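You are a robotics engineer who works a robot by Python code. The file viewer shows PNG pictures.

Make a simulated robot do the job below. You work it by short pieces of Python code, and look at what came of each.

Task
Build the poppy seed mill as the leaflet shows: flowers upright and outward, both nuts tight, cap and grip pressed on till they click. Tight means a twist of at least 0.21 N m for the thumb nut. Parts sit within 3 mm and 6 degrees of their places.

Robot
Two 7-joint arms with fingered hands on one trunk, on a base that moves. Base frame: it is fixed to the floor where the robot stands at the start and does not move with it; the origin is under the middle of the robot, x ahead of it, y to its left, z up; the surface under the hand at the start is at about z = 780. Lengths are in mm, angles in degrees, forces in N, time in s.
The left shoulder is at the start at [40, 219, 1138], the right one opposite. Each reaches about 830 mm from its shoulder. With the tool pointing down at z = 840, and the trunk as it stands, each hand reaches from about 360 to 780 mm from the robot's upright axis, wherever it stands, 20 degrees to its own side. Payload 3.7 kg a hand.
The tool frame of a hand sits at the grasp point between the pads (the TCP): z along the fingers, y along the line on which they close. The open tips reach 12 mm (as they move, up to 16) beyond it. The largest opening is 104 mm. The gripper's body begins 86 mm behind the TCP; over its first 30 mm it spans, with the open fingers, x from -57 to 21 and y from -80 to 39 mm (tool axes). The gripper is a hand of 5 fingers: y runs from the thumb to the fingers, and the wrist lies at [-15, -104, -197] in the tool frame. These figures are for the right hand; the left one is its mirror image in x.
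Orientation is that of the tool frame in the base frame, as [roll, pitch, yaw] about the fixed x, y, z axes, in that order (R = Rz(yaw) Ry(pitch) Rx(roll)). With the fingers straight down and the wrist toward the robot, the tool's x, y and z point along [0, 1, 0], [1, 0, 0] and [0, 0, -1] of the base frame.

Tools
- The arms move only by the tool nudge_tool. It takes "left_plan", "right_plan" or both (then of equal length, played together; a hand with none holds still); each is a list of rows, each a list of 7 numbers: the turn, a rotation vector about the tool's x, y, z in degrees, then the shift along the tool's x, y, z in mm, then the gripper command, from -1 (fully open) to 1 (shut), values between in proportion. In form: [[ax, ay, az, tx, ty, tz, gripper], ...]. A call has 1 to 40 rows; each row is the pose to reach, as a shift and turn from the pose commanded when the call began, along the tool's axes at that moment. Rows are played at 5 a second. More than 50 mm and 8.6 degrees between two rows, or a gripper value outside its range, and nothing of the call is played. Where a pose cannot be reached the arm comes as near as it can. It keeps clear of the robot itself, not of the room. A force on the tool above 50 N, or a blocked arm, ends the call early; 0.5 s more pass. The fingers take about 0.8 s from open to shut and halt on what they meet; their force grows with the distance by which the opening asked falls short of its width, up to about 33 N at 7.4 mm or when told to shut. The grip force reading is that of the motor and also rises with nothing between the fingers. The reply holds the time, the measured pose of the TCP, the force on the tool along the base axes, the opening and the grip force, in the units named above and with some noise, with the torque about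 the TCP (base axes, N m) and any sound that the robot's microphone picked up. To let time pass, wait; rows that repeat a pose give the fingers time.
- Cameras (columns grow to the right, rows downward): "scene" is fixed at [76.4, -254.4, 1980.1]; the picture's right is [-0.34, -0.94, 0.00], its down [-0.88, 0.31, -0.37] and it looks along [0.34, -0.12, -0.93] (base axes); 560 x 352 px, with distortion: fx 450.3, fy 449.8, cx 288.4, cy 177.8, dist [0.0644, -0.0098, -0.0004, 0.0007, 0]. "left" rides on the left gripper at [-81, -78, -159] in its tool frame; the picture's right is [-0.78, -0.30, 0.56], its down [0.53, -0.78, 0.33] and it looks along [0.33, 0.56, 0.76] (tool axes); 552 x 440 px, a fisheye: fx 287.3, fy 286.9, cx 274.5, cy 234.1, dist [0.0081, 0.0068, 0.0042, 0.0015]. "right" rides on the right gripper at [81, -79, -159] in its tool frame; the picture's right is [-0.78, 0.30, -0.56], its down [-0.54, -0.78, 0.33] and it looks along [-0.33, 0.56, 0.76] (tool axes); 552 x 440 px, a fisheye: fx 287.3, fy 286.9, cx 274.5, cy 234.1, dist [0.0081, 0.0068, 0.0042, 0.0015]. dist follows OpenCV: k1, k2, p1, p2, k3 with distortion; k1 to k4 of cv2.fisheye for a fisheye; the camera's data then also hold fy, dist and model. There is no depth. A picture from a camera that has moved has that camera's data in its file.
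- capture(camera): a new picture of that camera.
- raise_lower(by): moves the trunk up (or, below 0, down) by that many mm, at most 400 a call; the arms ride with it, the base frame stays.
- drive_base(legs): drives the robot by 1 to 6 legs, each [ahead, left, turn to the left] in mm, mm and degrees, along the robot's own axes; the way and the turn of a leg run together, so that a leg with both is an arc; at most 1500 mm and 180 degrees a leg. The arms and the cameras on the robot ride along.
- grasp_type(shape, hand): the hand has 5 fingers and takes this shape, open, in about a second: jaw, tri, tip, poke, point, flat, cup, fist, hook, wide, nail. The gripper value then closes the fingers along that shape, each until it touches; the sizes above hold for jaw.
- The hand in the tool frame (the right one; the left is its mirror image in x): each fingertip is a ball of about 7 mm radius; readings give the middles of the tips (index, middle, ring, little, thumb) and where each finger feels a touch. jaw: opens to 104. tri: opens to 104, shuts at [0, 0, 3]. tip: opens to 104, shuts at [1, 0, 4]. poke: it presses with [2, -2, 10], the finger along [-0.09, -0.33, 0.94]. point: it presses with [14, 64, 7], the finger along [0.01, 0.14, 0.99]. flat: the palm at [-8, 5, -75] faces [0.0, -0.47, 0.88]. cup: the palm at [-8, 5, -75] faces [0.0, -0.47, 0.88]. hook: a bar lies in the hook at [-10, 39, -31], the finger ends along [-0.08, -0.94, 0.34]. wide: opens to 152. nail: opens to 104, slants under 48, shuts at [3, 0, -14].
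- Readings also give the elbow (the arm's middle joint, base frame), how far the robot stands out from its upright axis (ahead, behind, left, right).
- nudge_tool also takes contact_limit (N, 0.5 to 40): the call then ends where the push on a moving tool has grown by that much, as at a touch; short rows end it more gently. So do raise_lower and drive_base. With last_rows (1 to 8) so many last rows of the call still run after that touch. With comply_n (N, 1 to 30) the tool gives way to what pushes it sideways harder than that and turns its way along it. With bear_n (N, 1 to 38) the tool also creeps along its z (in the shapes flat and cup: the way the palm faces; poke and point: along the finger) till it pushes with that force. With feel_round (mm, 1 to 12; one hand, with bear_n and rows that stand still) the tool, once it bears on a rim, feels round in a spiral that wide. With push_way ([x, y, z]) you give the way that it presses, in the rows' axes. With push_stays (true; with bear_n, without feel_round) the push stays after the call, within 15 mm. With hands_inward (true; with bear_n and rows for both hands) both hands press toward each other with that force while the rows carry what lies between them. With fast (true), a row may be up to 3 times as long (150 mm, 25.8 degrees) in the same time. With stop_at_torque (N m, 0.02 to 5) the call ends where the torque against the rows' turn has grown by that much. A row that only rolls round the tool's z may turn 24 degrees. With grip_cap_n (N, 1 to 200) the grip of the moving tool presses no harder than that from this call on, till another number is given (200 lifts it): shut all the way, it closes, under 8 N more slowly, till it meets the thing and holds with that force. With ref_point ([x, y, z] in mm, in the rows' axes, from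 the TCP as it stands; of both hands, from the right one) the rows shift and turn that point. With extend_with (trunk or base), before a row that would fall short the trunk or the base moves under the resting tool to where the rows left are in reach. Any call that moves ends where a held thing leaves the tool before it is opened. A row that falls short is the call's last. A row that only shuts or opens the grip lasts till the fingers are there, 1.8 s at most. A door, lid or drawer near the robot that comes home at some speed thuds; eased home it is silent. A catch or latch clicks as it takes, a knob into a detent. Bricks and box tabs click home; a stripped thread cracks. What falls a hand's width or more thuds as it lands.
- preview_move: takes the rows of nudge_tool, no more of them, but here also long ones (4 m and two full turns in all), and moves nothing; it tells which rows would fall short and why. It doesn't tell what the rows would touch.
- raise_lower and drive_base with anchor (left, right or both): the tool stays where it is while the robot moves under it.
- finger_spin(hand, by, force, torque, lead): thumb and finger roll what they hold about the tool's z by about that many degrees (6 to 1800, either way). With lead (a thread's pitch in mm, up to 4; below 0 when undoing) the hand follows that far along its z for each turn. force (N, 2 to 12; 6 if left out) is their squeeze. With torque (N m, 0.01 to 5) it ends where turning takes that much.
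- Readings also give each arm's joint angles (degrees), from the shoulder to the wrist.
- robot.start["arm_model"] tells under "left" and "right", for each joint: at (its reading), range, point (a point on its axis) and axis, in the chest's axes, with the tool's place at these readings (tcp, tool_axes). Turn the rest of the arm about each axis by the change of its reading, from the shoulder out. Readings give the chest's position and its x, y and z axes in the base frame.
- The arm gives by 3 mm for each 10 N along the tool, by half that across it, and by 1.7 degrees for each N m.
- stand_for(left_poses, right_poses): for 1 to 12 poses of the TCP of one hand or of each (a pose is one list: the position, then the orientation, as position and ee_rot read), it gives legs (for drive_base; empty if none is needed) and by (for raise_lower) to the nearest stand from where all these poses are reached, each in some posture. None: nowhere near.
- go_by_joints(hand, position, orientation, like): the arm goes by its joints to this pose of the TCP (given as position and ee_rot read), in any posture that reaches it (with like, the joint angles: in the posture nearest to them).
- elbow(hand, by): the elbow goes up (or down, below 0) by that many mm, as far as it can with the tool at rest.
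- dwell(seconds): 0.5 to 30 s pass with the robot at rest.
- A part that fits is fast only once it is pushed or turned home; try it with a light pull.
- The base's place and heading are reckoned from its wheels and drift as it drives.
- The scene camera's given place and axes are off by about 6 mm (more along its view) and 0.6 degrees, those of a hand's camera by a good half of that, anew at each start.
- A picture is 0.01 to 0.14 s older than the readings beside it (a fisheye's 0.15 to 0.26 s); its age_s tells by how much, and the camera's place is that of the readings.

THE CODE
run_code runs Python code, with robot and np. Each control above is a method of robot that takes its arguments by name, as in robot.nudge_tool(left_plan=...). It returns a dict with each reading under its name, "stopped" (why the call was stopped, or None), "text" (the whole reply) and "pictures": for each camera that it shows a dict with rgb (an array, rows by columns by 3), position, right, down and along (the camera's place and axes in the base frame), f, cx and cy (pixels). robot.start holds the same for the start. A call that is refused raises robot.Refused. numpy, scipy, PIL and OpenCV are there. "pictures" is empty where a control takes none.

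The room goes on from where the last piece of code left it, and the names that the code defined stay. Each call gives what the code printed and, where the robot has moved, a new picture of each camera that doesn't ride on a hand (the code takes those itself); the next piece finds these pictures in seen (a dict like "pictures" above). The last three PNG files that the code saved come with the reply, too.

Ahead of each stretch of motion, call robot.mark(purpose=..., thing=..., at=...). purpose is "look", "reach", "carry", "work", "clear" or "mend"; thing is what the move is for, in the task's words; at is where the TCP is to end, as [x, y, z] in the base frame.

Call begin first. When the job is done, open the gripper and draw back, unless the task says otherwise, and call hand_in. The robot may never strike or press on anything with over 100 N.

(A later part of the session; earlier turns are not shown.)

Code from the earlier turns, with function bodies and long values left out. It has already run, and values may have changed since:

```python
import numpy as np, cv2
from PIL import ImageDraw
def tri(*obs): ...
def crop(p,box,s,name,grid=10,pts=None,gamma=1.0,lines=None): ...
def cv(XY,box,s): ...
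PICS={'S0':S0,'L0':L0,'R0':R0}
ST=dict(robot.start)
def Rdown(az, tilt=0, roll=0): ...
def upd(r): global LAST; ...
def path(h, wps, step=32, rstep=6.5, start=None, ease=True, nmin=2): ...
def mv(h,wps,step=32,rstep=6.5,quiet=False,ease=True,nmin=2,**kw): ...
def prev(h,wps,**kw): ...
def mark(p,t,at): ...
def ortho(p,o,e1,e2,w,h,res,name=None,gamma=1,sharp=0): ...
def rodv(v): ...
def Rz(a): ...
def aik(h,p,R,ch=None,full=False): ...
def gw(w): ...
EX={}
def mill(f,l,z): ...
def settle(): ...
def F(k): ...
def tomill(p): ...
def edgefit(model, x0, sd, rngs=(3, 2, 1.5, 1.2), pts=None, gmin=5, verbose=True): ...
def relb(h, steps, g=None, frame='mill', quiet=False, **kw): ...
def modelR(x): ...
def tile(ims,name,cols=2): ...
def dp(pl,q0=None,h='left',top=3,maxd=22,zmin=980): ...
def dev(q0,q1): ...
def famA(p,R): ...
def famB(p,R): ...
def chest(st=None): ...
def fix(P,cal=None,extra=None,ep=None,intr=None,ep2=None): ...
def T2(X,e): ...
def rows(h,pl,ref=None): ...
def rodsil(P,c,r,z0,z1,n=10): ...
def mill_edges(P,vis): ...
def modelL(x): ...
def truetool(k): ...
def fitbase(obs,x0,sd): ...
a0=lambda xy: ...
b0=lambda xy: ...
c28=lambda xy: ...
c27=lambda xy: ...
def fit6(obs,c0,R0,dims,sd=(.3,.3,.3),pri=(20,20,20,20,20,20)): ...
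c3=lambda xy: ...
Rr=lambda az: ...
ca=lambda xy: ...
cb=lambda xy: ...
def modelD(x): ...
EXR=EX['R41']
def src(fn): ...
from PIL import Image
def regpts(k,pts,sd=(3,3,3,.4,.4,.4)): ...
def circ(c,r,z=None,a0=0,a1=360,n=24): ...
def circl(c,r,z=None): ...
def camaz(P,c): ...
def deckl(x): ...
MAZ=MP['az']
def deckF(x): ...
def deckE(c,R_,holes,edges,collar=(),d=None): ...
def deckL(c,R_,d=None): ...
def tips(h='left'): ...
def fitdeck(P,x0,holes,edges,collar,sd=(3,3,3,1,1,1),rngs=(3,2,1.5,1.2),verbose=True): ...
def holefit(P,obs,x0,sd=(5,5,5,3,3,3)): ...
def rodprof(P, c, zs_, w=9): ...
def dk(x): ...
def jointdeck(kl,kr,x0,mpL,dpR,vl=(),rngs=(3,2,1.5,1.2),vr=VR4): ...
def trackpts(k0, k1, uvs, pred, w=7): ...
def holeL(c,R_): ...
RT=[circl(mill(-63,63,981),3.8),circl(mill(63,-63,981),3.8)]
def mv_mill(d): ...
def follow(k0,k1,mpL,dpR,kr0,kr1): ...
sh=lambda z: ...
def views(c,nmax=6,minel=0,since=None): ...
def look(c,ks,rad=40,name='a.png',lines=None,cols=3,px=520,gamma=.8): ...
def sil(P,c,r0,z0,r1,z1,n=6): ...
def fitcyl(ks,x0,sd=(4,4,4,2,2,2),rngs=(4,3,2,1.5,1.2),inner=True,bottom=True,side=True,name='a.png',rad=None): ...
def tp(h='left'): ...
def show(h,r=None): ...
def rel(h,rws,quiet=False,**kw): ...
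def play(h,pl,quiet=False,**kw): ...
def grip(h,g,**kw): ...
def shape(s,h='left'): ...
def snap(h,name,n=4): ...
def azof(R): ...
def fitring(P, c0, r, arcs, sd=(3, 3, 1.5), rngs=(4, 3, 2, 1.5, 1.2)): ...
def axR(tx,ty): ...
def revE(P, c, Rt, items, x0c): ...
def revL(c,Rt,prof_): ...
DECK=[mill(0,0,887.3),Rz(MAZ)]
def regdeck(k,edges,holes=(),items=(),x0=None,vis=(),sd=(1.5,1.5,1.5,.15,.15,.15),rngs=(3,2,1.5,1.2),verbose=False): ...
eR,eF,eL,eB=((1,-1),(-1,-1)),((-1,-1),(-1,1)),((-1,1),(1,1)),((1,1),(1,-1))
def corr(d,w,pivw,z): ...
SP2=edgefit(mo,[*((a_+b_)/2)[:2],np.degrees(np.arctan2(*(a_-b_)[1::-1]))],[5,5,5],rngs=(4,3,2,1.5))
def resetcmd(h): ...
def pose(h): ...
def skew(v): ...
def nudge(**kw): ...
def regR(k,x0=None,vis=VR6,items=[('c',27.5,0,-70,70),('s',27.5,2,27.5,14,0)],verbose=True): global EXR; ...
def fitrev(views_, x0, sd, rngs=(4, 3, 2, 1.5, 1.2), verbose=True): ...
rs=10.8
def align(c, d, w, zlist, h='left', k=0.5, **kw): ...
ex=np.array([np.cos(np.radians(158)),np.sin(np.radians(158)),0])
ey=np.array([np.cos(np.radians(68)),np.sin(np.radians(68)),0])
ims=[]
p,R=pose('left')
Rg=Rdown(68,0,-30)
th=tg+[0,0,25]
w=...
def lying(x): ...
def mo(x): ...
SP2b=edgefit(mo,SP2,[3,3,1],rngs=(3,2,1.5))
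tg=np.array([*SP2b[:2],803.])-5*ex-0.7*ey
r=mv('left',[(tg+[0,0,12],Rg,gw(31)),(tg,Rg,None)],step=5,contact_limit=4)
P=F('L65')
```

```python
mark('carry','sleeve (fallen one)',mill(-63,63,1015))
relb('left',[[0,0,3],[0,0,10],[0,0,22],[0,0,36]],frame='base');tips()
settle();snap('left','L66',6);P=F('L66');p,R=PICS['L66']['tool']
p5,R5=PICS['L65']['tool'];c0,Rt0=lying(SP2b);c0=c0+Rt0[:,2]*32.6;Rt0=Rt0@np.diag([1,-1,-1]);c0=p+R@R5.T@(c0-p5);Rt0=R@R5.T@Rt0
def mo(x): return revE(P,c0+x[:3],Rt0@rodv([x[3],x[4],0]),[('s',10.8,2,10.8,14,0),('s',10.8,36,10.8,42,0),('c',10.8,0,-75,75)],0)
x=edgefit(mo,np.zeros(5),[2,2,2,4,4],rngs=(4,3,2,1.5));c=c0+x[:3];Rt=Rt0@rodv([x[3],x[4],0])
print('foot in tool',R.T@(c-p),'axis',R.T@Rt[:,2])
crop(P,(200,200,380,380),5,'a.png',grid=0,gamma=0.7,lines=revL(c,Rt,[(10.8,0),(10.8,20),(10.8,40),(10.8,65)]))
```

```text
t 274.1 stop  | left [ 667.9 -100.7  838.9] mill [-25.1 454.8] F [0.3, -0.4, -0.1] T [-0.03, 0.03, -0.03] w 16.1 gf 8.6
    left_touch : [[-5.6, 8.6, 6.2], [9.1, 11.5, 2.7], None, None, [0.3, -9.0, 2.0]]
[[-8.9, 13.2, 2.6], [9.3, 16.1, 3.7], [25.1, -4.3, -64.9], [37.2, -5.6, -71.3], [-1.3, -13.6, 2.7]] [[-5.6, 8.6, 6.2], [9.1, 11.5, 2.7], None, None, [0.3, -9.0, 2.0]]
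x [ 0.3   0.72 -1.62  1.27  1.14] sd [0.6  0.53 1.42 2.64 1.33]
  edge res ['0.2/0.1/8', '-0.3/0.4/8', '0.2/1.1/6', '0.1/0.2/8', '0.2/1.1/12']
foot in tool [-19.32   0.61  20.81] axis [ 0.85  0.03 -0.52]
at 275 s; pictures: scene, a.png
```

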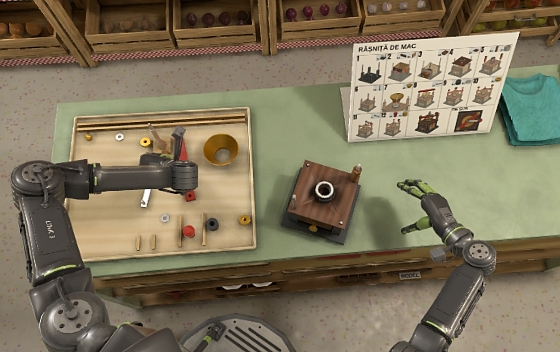

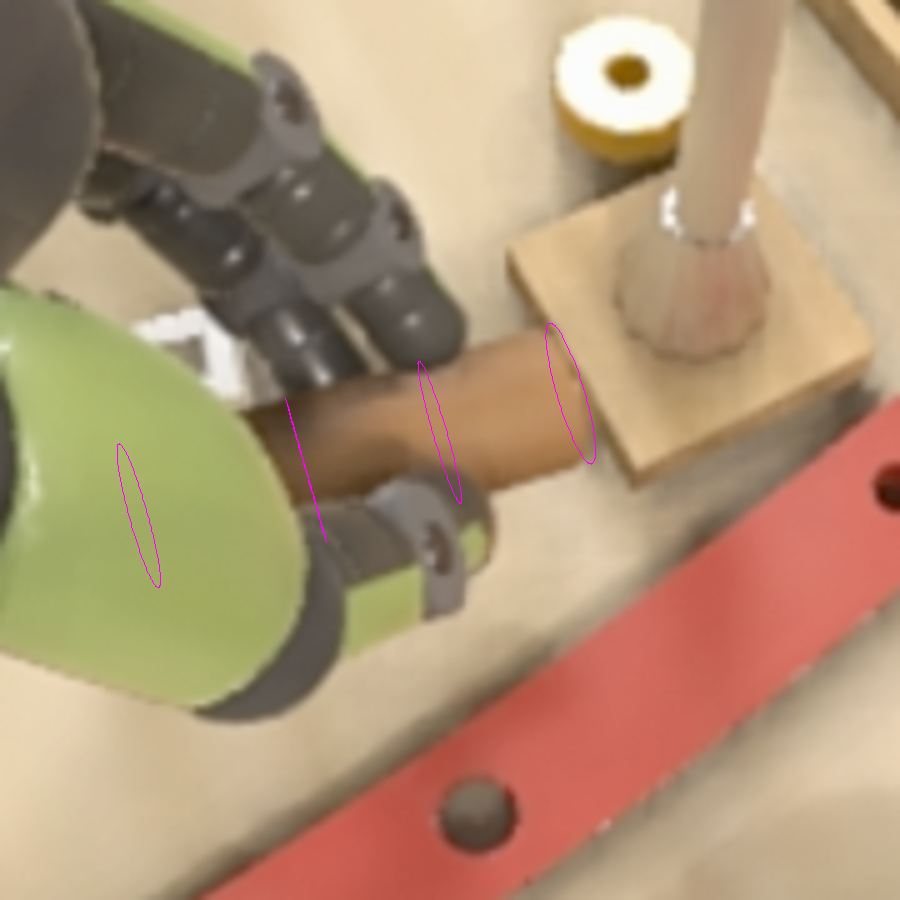

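```python
fi=R.T@(c-p);ai=R.T@Rt[:,2]
def upright(R0,ai):
    a=R0@ai;n=np.cross(a,[0,0,1]);return rodv(n/np.linalg.norm(n)*np.degrees(np.arcsin(np.linalg.norm(n))))@R0
R2=upright(Rdown(-80,0,60),ai);p2=mill(-63,63,988)-R2@fi;print(p2)
p,R=pose('left')
w=[(np.array([650,-115,915]),Rdown(58,0,-25),None),(np.array([570,-240,1000]),Rdown(5,0,3),None),(np.array([460,-345,1035]),Rdown(-48,0,38),None),(p2,R2,None)]
prev('left',w);dp(path('left',w,step=36),q0=np.array(LAST['left_joint angles']),top=1)
mv('left',w,step=36,rstep=7);tips()
settle();snap('left','L67',6);snap('right','R67',6);P=F('L67');p,R=PICS['L67']['tool'];c=p+R@fi;print(tomill(c),ST['left_joint angles'])
L_=deckL(*DECK)+RT+revL(c,np.eye(3),[(10.8,0),(10.8,65)])
crop(P,(0,0,552,440),2,'a.png',grid=0,gamma=0.8,lines=L_)
crop(fix(PICS['R67'],extra=EXR),(0,0,260,260),4,'b.png',grid=0,gamma=0.7,lines=L_)
```

```text
[ 390.53 -387.47 1015.31]
33 every row is in reach
left fingertips at the last pose, as now bent (base frame): [[390.0, -401.0, 1007.0], [400.0, -401.0, 1021.0], [347.0, -388.0, 1070.0], [347.0, -387.0, 1083.0], [389.0, -373.0, 1012.0]]
cost 45 min margin 16 elbow z [1147, 1325]
     [  78.   64. -106.  107. -137.   99.   -1.]
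     [ 117.   54. -128.  115. -116.   94.  -40.]
     [ 117.   20. -121.  104. -109.   94.  -96.]
     [ 113.    2. -124.  111. -131.   96. -113.]
t 281.3 stop  | left [ 387.4 -388.7 1012.5] mill [-70.9  55.4] F [-1.6, 0.9, 0.1] T [0.01, 0.0, 0.0] w 15.7 gf 8.2
    left_touch : [[-6.1, 9.0, 5.8], [9.1, 11.1, 3.0], None, None, [-0.5, -9.0, 4.2]]
[[-8.5, 13.1, 4.3], [9.3, 16.1, 3.7], [24.9, -3.7, -64.8], [37.2, -5.6, -71.3], [-0.3, -13.8, 3.1]] [[-6.1, 9.0, 5.8], [9.1, 11.1, 3.0], None, None, [-0.5, -9.0, 4.2]]
[-64.74  60.56 986.87] [111.4, 3.6, -121.3, 112.2, -132.6, 98.4, -115.0]
at 282 s; pictures: scene, a.png, b.png
```

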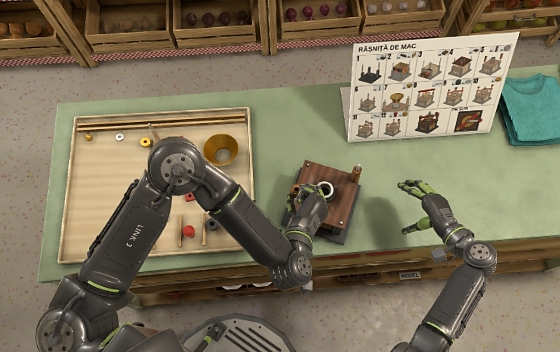

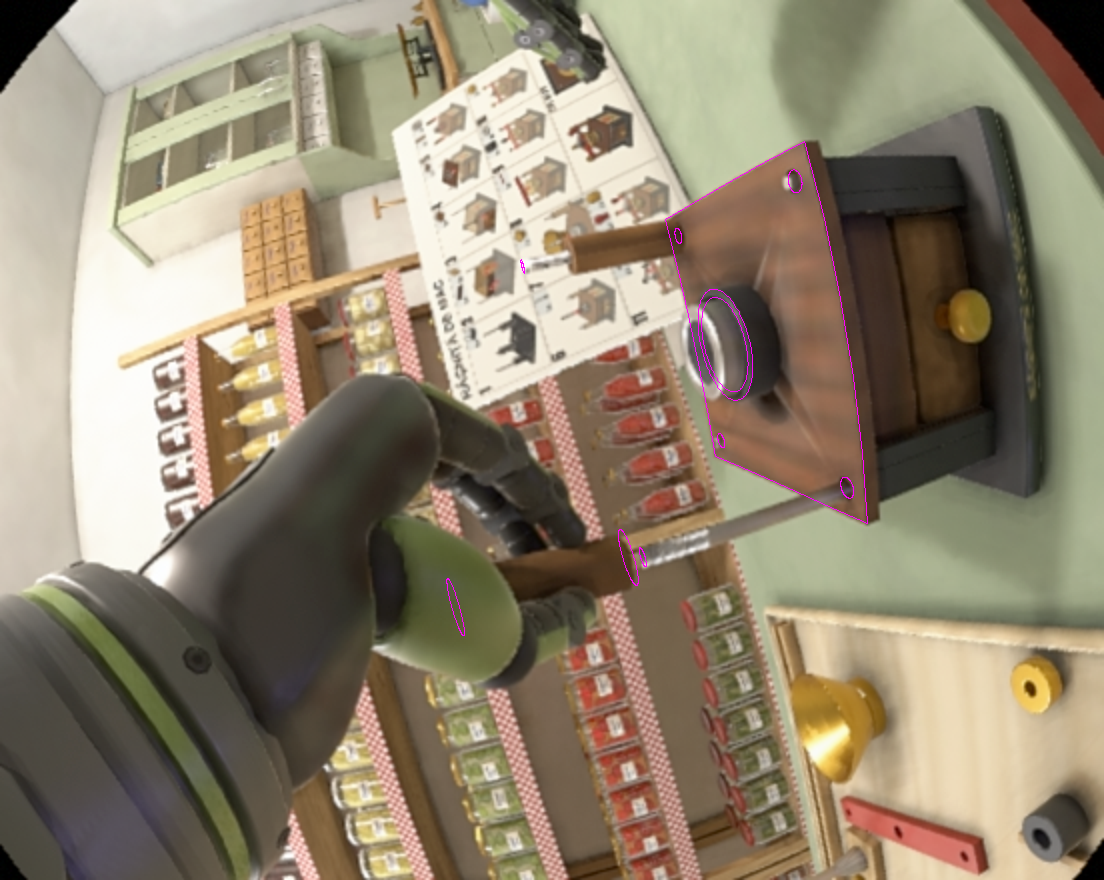

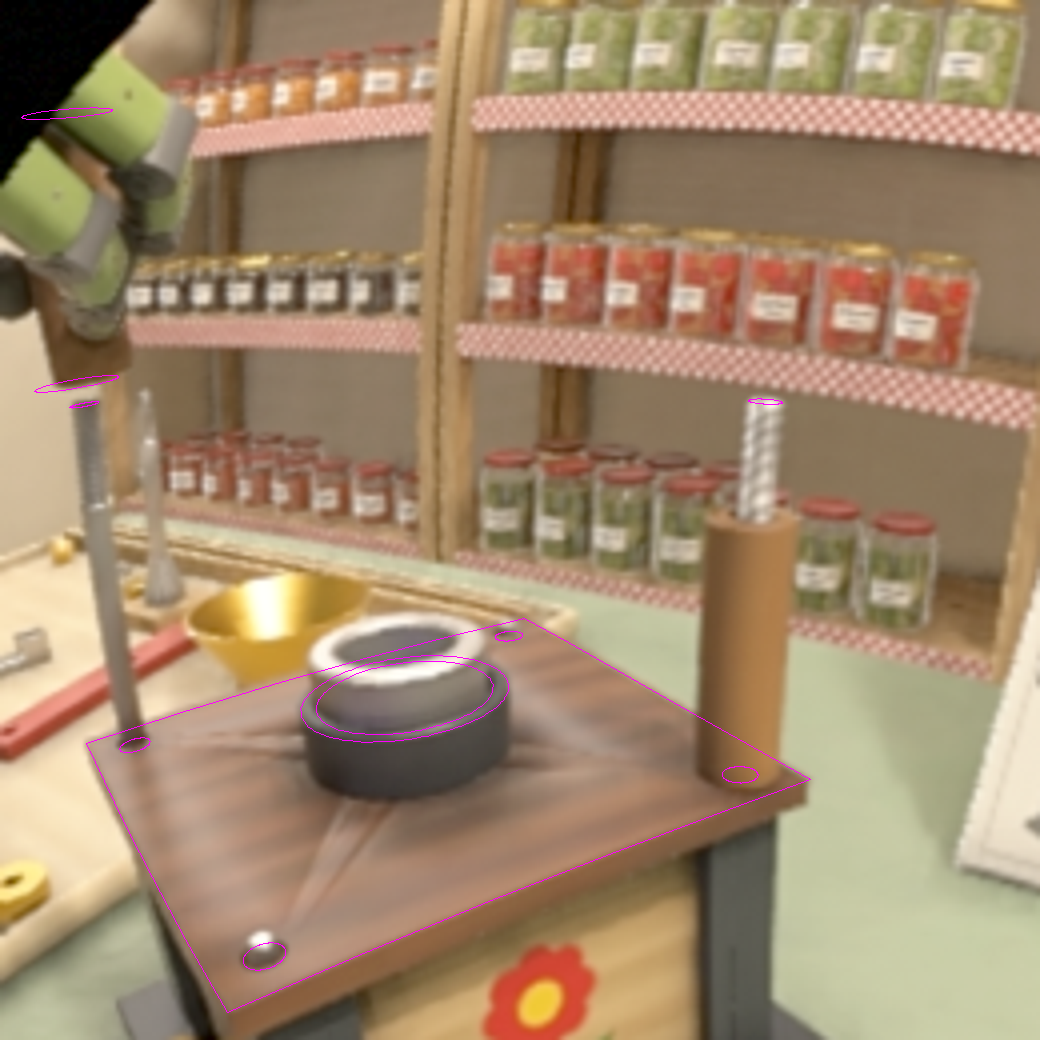

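```python
VR7=['Rzp',('Fzt',0.05,0.7),'Rzt',('BRoo',0.05,.75),('rodBR',956,975),('rodFL',895,975)]
PR=regR('R67',vis=VR7)
PL=regdeck('L67',[(*eR,.05,.95),(*eF,.05,.95),(*eL,.3,.95)],[(-1,-1)],[('c',27.5,0,-60,60)],vis=[('rodFL',895,975),('Fzp',.1,.9)],verbose=True,sd=(2,2,2,.2,.2,.2))
x=fitrev([(PL,lambda x:[('c',rs,0,-70,70),('s',rs,2,rs,13,0),('s',rs,35,rs,42,0)]),(PR,lambda x:[('s',rs,1,rs,7,0),('s',rs,7,rs,20,-1),('c',rs,0,-60,60)])],[-63,60.5,987,0,0],[4,4,3,3,3],rngs=(5,4,3,2,1.5,1.2))
c=mill(*x[:3]);Rt=axR(*x[3:5]);L_=RT+revL(c,Rt,[(rs,0),(rs,20),(rs,40)])+[[mill(-63,63,887),mill(-63,63,981)]]
a=crop(PL,(240,230,350,340),8,None,grid=0,gamma=0.6,lines=L_);b=crop(PR,(0,50,73,123),12,None,grid=0,gamma=0.7,lines=L_);tile([a,b],'a.png',2)
```

```text
x [-0.5   1.99  0.24  0.19 -0.18  0.25] sd [0.39 0.45 0.39 0.08 0.08 0.07]
  edge res ['0.5/0.1/12', '0.1/0.4/12', '-0.1/0.1/12', '-0.1/0.2/12', '0.0/0.3/10', '-0.0/0.1/10', '-0.2/0.3/10', '0.3/0.3/10', '-0.0/0.2/14', '-0.2/0.7/14', '-0.9/0.7/12', '-0.3/0.2/8', '-0.3/0.3/8']
x [ 1.48 -0.6   0.47  0.01 -0.17  0.05] sd [0.45 0.44 0.31 0.1  0.1  0.08]
  edge res ['-0.3/0.3/11', '-0.2/0.4/10', '-0.0/0.3/10', '0.2/0.4/10', '0.1/0.1/14', '-0.0/0.2/14', '0.2/0.2/14', '-0.7/0.6/12']
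x [-60.14  63.35 987.87   5.53  -6.01] sd [0.32 0.24 0.23 0.78 1.47]
  edge res ['0.3/0.5/12', '0.1/0.2/8', '-0.3/0.3/8', '0.1/0.7/8', '0.3/0.4/8', '0.5/0.2/8', '-0.1/0.2/8', '-0.1/0.3/8', '-0.4/0.2/12']
at 282 s; pictures: a.png
```

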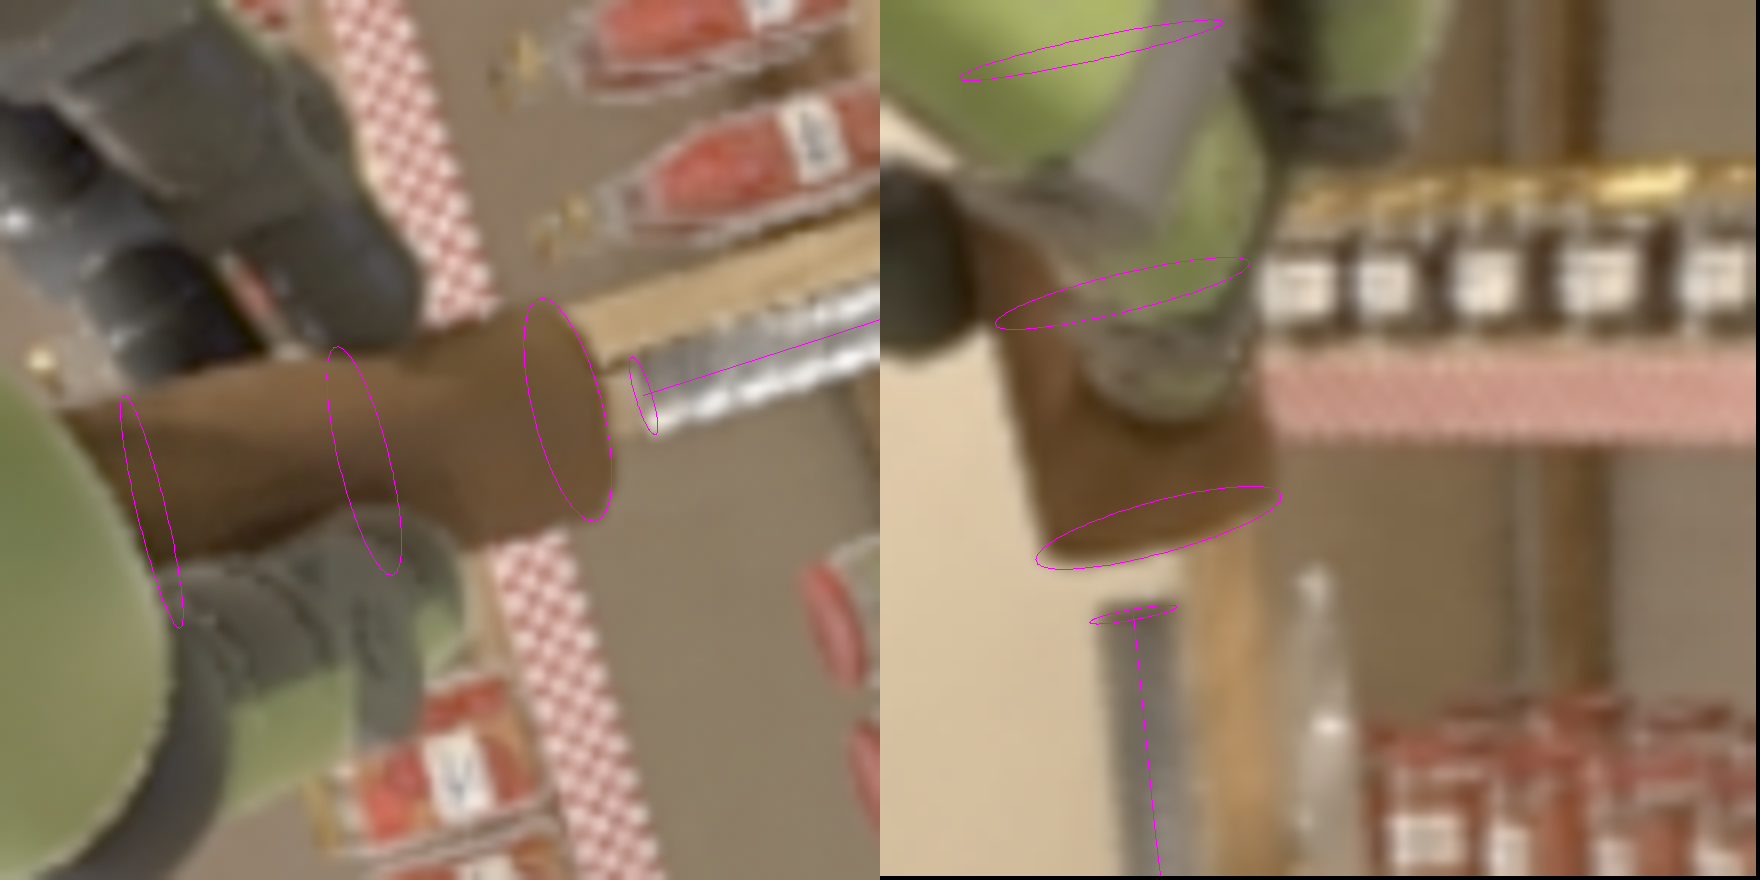

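```python
p0,R0_=tp();Rn=Rz(MAZ)@rodv([-5.5,6,0])@Rz(-MAZ)@R0_;print(np.degrees(np.arcsin(-Rn[2,2])),famA(mill(-63,63,925),Rn))
pv=mv_mill(c-p0)
relb('left',[corr((-1.45,-.2),(-2.75,3,0),pv,-1.5),corr((-2.9,-.35),(-5.5,6,0),pv,-4)])
settle();snap('left','L68',6);snap('right','R68',6)
PR=regR('R68',vis=VR7,verbose=False)
PL=regdeck('L68',[(*eR,.05,.95),(*eF,.05,.95),(*eL,.3,.95)],[(-1,-1)],[('c',27.5,0,-60,60)],vis=[('rodFL',895,975),('Fzp',.1,.9)],verbose=True,sd=(2,2,2,.2,.2,.2),x0=EX['L67'])
x=fitrev([(PL,lambda x:[('c',rs,0,-70,70),('s',rs,2,rs,13,0),('s',rs,35,rs,42,0)]),(PR,lambda x:[('s',rs,1,rs,7,0),('s',rs,7,rs,20,-1),('c',rs,0,-60,60)])],[-63,63,984,0,0],[4,4,3,3,3],rngs=(4,3,2,1.5,1.2))
c=mill(*x[:3]);Rt=axR(*x[3:5]);L_=RT+revL(c,Rt,[(rs,0),(rs,20),(rs,40)])+[[mill(-63,63,887),mill(-63,63,981)]]
a=crop(PL,(240,230,350,340),8,None,grid=0,gamma=0.6,lines=L_);b=crop(PR,(0,50,73,123),12,None,grid=0,gamma=0.7,lines=L_);tile([a,b],'a.png',2)
```

```text
39.41304783989336 (22, [100.0, 7.0, -125.0, 109.0, -142.0, 92.0, -110.0])
t 283.1 stop  | left [ 390.3 -385.8 1011.5] mill [-70.4  59.4] F [-0.5, -0.2, -0.3] T [-0.05, 0.0, -0.04] w 15.7 gf 8.2
    left_touch : [[-6.3, 8.8, 6.0], [10.1, 11.3, 2.7], None, None, [0.5, -9.8, 2.6]]
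x [ 1.57 -1.19 -0.01 -0.03 -0.3  -0.05] sd [0.49 0.46 0.34 0.1  0.11 0.09]
  edge res ['-0.2/0.3/11', '-0.2/0.5/10', '0.1/0.3/10', '0.3/0.4/11', '0.1/0.1/14', '-0.1/0.2/14', '0.0/0.3/13', '-0.6/0.7/12']
x [-62.05  63.92 983.96   0.53  -1.95] sd [0.31 0.25 0.24 0.79 1.45]
  edge res ['0.2/0.4/12', '0.1/0.2/8', '-0.2/0.5/8', '0.3/0.6/7', '0.0/0.5/8', '0.3/0.1/8', '-0.3/0.1/8', '0.1/0.1/8', '-0.7/0.5/12']
at 284 s; pictures: scene, a.png
```

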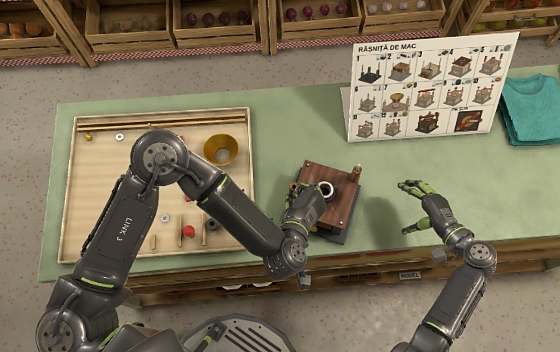

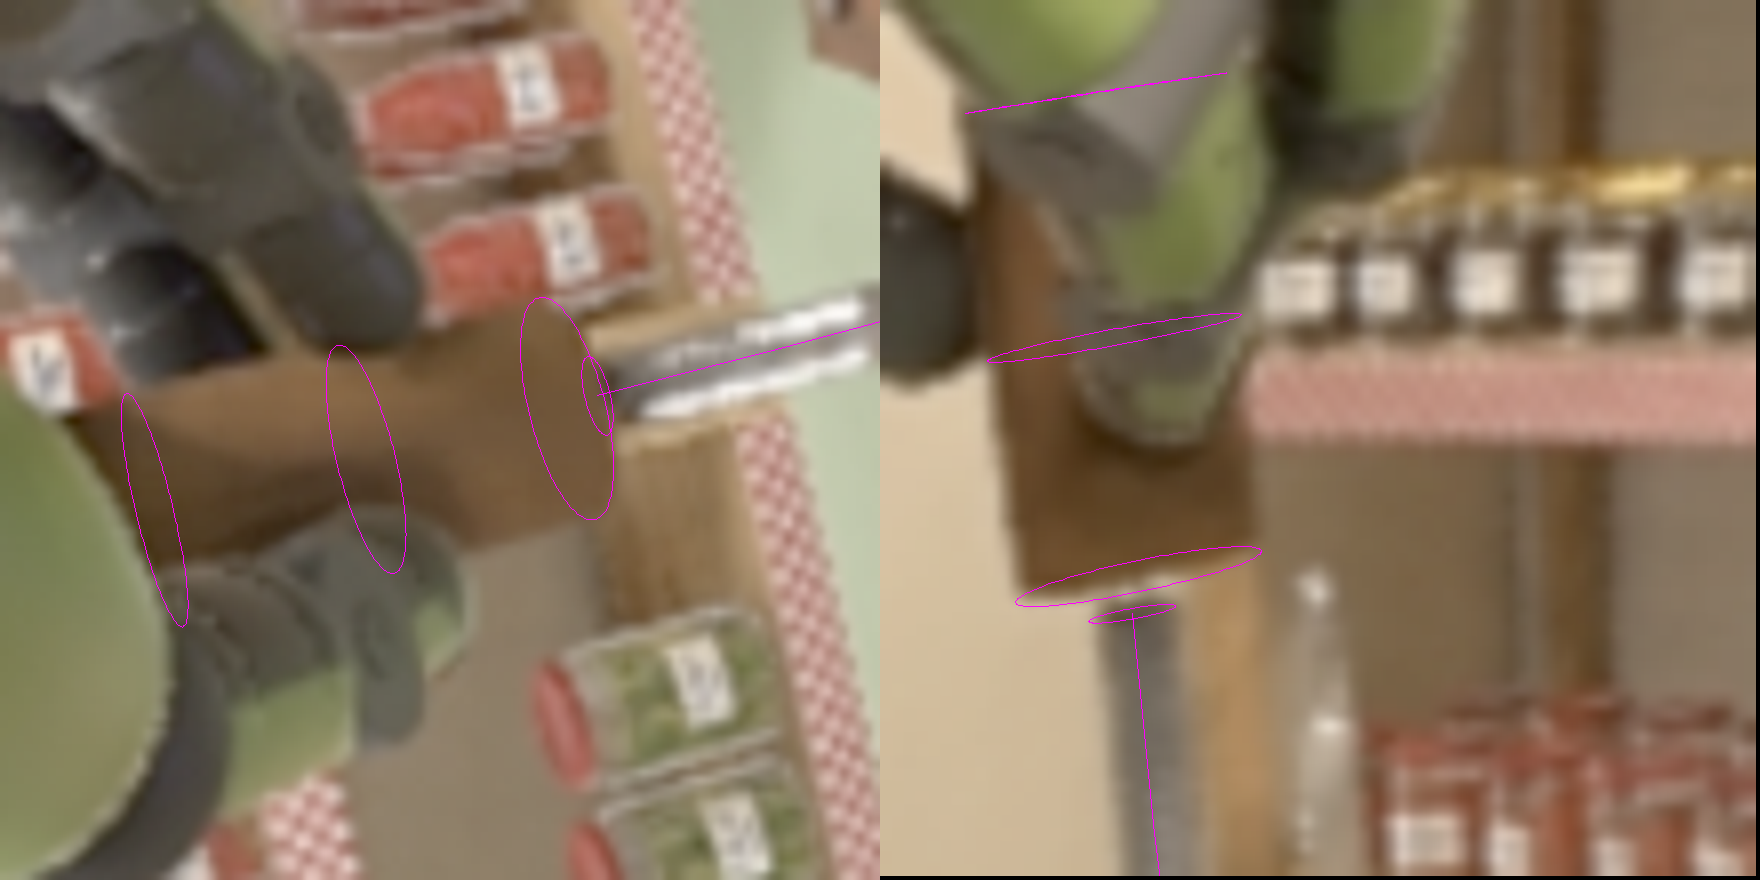

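```python
mark('carry','sleeve (fallen one)',mill(-70,59,915))
r,c1=align(c,(-.6,-1.0),(-.5,1.7,0),[-.5,-2,-3.5,-5,-7,-10,-14,-19,-24,-27,-30,-33]+list(np.arange(-38,-94,-5))+[-96,-98.5],contact_limit=3.5,k=0.3);tips()
settle();snap('left','L69',4);snap('right','R69',4)
a=crop(fix(PICS['L69'],extra=EX['L68']),(220,200,430,410),4,None,grid=0,gamma=0.7);b=crop(fix(PICS['R69'],extra=EXR),(0,40,210,250),4,None,grid=0,gamma=0.7);tile([a,b],'a.png',2)
```

```text
t 289.6 stop stopped in row 26 (left hand): the force on the tool changed by as muc | left [ 389.5 -386.7  914.7] mill [-70.5  58.2] F [-0.3, 0.1, 1.8] T [0.02, -0.02, 0.01] w 15.9 gf 10.1
    left_touch : [[-6.4, 6.9, 5.1], [8.5, 11.3, 3.2], None, None, [1.4, -8.6, 3.6]]
pivot now [-63.04  62.51 886.68] turned [-0.38  1.81 -0.08]
[[-8.2, 11.7, 2.5], [8.2, 15.9, 3.3], [24.9, -3.7, -64.8], [37.2, -5.6, -71.3], [-0.3, -13.8, 3.1]] [[-6.4, 6.9, 5.1], [8.5, 11.3, 3.2], None, None, [1.4, -8.6, 3.6]]
at 290 s; pictures: scene, a.png
```

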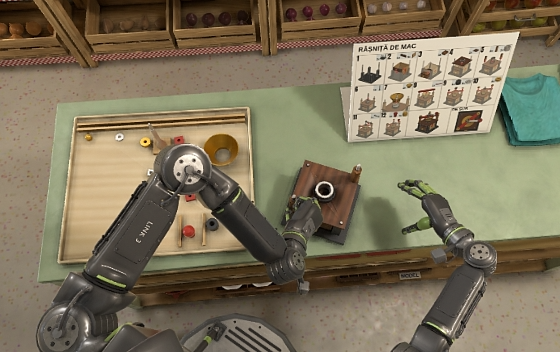

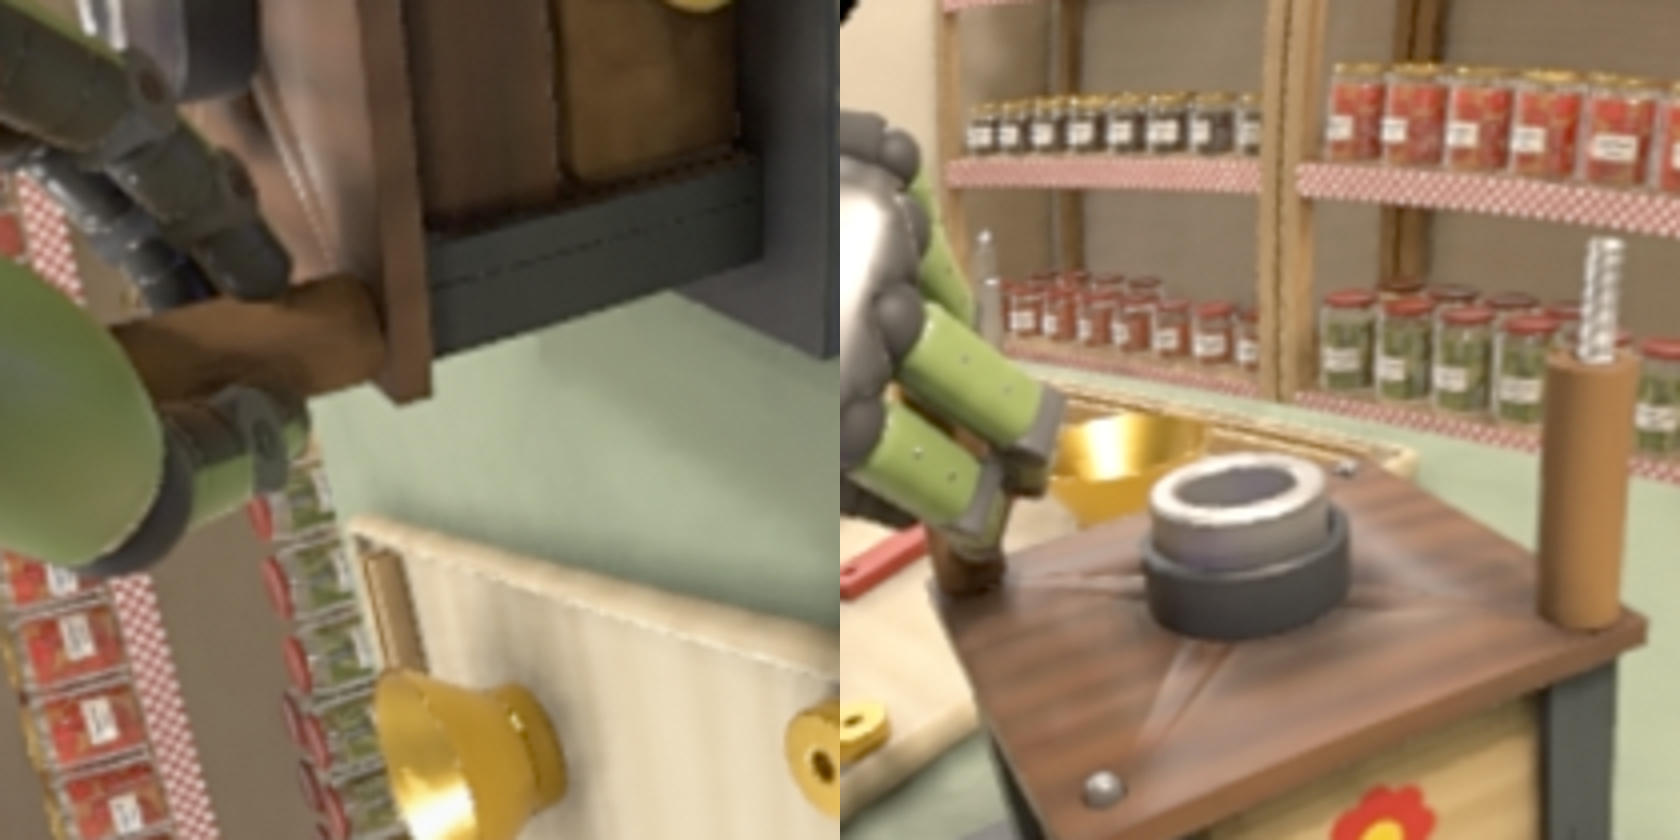

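```python
def facing(P,c,z0,z1,w,res=0.2,gamma=.8,step=10):
    v=np.array(c[:2])-P['position'][:2];t=np.array([-v[1],v[0],0])/np.linalg.norm(v)
    I=Image.fromarray(ortho(P,np.r_[c[:2],z1]+t*w,-t,[0,0,-1],2*w,z1-z0,res,gamma=gamma));d=ImageDraw.Draw(I)
    for z in range(int(np.ceil(z0/step)*step),int(z1),step):
        y=(z1-z)/res;d.line([(0,y),(8,y)],fill=(0,0,255));d.text((10,y-5),str(z),fill=(0,0,255))
        for s in range(-int(w//5)*5,int(w)+1,5): X=(w+s)/res;d.ellipse([X-1,y-1,X+1,y+1],fill=(255,0,255) if s==0 else (0,255,255))
    return I
X,e=tri((F('L60'),cv((113,119),(240,160),4)),(F('L64'),(360.7,125)));print(X,e)
ims=[]
for k in['L60','L64','L66','L35','L45','R67']:
    I=facing(F(k),X,780,940,26,res=0.16);ImageDraw.Draw(I).text((60,2),k+' %d'%camaz(F(k),X),fill=(0,0,255));ims.append(I)
tile(ims,'a.png',6)
```

```text
[ 735.45 -100.01  926.  ] [0.87, 0.69]
at 290 s; pictures: a.png
```

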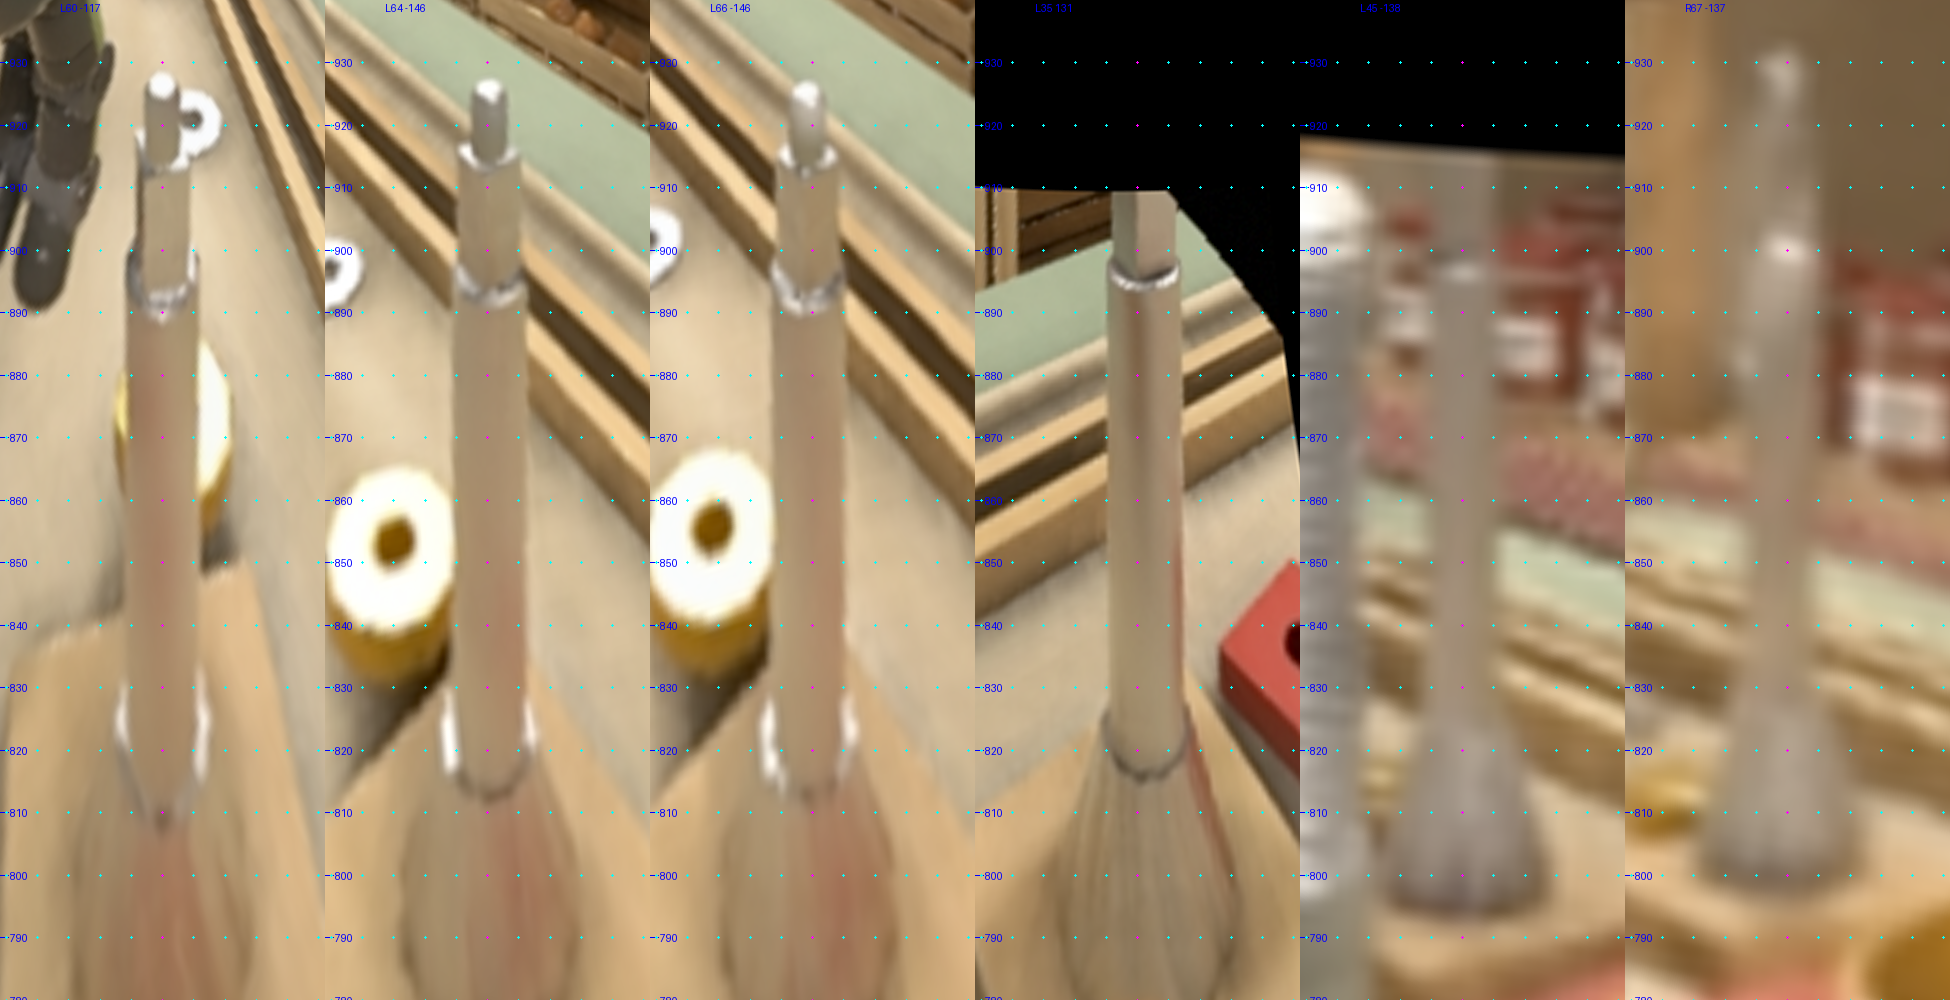

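```python
p,R=pose('left');tgt=np.array([734.9,-100.5,889.5])
w=[(p-R[:,2]*45,R,None),(p-R[:,2]*75+[10,45,45],Rdown(-68,0,40),None),(np.array([480,-260,1020]),Rdown(-28,0,15),None),(np.array([660,-130,1005]),Rdown(22),None),(tgt+[-5,-1,70],Rdown(40),gw(40)),(tgt+[0,0,35],Rdown(40),None),(tgt,Rdown(40),None)]
prev('left',w);dp(path('left',w,step=36),q0=np.array(LAST['left_joint angles']),top=1)
mark('clear','sleeve on the front rod',w[1][0])
grip('left',gw(42))
mark('reach','shaft',tgt)
mv('left',w,step=36,rstep=7);tips()
settle();snap('left','L70',6);snap('right','R70',6);P=F('L70')
SHP=[(14,798),(7.2,823),(5.9,823),(5.9,896.5),(2.9,915.5),(2.9,926.3)]
crop(P,(130,130,450,440),3,'a.png',grid=0,gamma=0.8,lines=revL(np.array([734.9,-100.5,0]),np.eye(3),SHP))
crop(fix(PICS['R70'],extra=EXR),(0,60,260,360),3,'b.png',grid=0,gamma=0.7)
```

```text
29 every row is in reach
left fingertips at the last pose, as now bent (base frame): [[750.0, -97.0, 887.0], [741.0, -82.0, 887.0], [715.0, -83.0, 956.0], [706.0, -75.0, 962.0], [724.0, -109.0, 888.0]]
cost 22 min margin 19 elbow z [1187, 1334]
     [ 103.    2. -126.  108. -135.   90. -107.]
     [ 118.   19. -116.  121. -110.   95.  -85.]
     [ 120.   62. -122.  116. -114.   96.  -71.]
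     [  94.   63. -114.   85. -120.   87.  -60.]
t 291.6 stop  | left [ 389.8 -386.5  914.2] mill [-70.4  58.6] F [-0.03, -0.06, 0.51] T [-0.03, -0.02, -0.02] w 43.3 gf 0.1
t 298.1 stop  | left [735.5 -99.9 890.6] mill [ 27.9 496.8] F [0.4, 0.1, -0.3] T [0.0, 0.0, 0.0] w 41.0 gf 0.1
[[-8.0, 27.5, 3.5], [9.4, 26.2, 3.9], [24.4, -6.8, -55.3], [36.4, -7.6, -61.7], [-0.3, -28.3, 2.6]] None
at 299 s; pictures: scene, a.png, b.png
```

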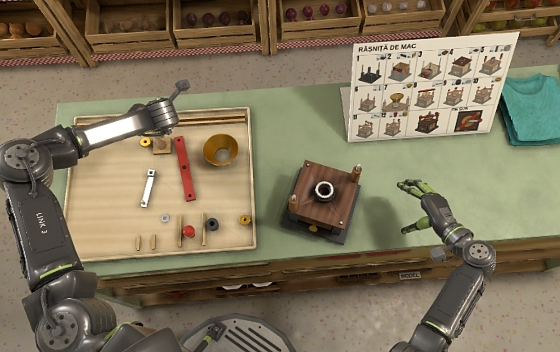

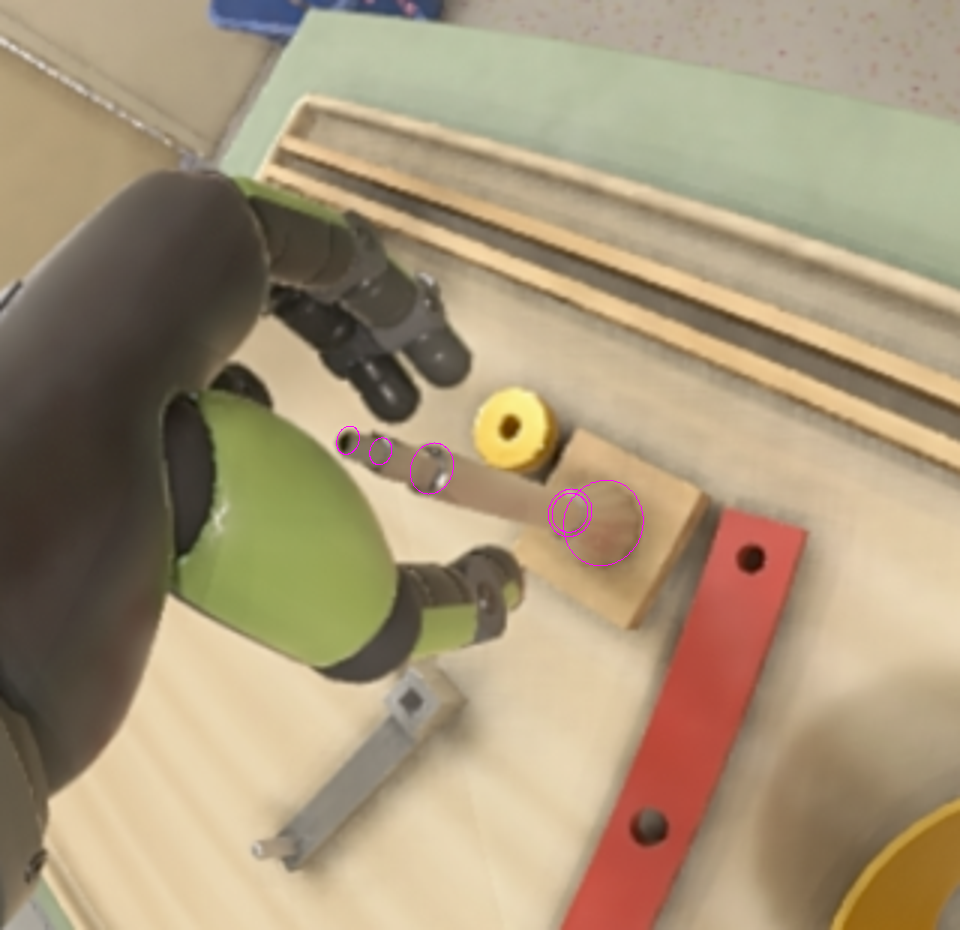

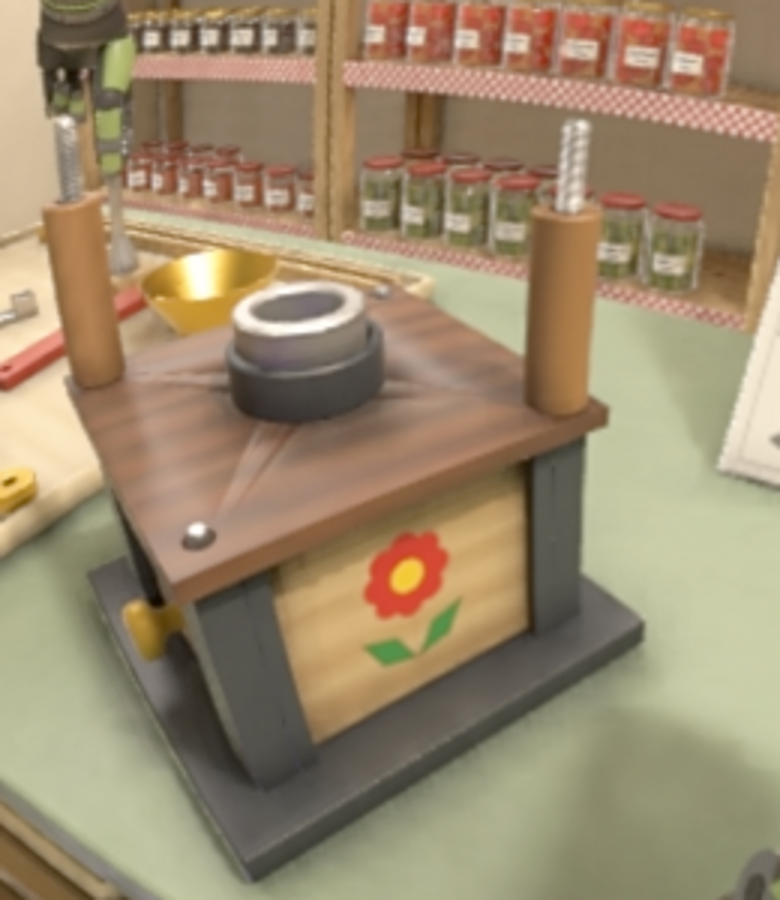

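```python
rel('left',[[0,0,0,0,-2,.5,gw(26)],[0,0,0,0,-2,.5,gw(22)]])
grip('left',1,grip_cap_n=15);tips()
snap('left','L71',6)
mark('carry','shaft',mill(0,0,1025))
r=relb('left',[[0,0,z] for z in(2,5,9,14,20,25,30)],frame='base',contact_limit=6);tips()
settle();show('left');snap('left','L72',6);snap('right','R72',6)
a=crop(F('L71'),(220,230,370,350),6,None,grid=0,gamma=0.8,lines=revL(np.array([734.9,-100.5,0]),np.eye(3),SHP));b=crop(F('L72'),(220,230,370,350),6,None,grid=0,gamma=0.8);tile([a,b],'a.png',2)
crop(fix(PICS['R72'],extra=EXR),(10,80,80,165),10,'b.png',grid=0,gamma=0.8)
```

```text
t 300.1 stop  | left [ 734.2 -102.4  889.9] mill [ 28.4 494. ] F [0.3, -0.2, 0.4] T [0.02, 0.01, -0.03] w 19.1 gf 0.1
t 301.6 stop  | left [ 734.2 -102.   889.5] mill [ 28.2 494.3] F [0.05, 0.16, 0.18] T [0.02, -0.03, -0.01] w 2.5 gf 10.4
    left_touch : [[-3.7, 4.3, 4.4], [4.5, 6.7, 4.7], None, None, [0.3, -3.1, 3.6]]
[[-7.7, 4.9, 3.5], [8.6, 10.7, 3.5], [25.6, -7.2, -61.4], [36.4, -7.9, -66.5], [0.2, -9.7, 3.2]] [[-3.7, 4.3, 4.4], [4.5, 6.7, 4.7], None, None, [0.3, -3.1, 3.6]]
t 303.5 stop  | left [ 734.9 -101.8  921.5] mill [ 28.6 494.9] F [0.8, -0.1, -1.5] T [0.0, 0.01, 0.02] w 2.3 gf 14.5
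    left_touch : [[-4.2, 3.8, 3.9], [6.2, 6.8, 4.4], None, None, [0.9, -3.4, 1.9]]
[[-9.6, 3.1, 3.9], [8.6, 10.7, 3.6], [24.4, -4.4, -64.7], [37.0, -5.4, -69.8], [0.2, -8.3, 1.8]] [[-4.2, 3.8, 3.9], [6.2, 6.8, 4.4], None, None, [0.9, -3.4, 1.9]]
t 304.0 stop  | left [ 734.6 -101.6  921.4] mill [ 28.2 494.8] F [-0.2, -0.67, -1.48] T [-0.01, 0.02, 0.04] w 2.3 gf 15.1
    left_touch : [[-3.6, 3.0, 3.9], [4.5, 7.7, 2.9], None, None, [-0.4, -3.0, 2.7]]
at 304 s; pictures: scene, a.png, b.png
```

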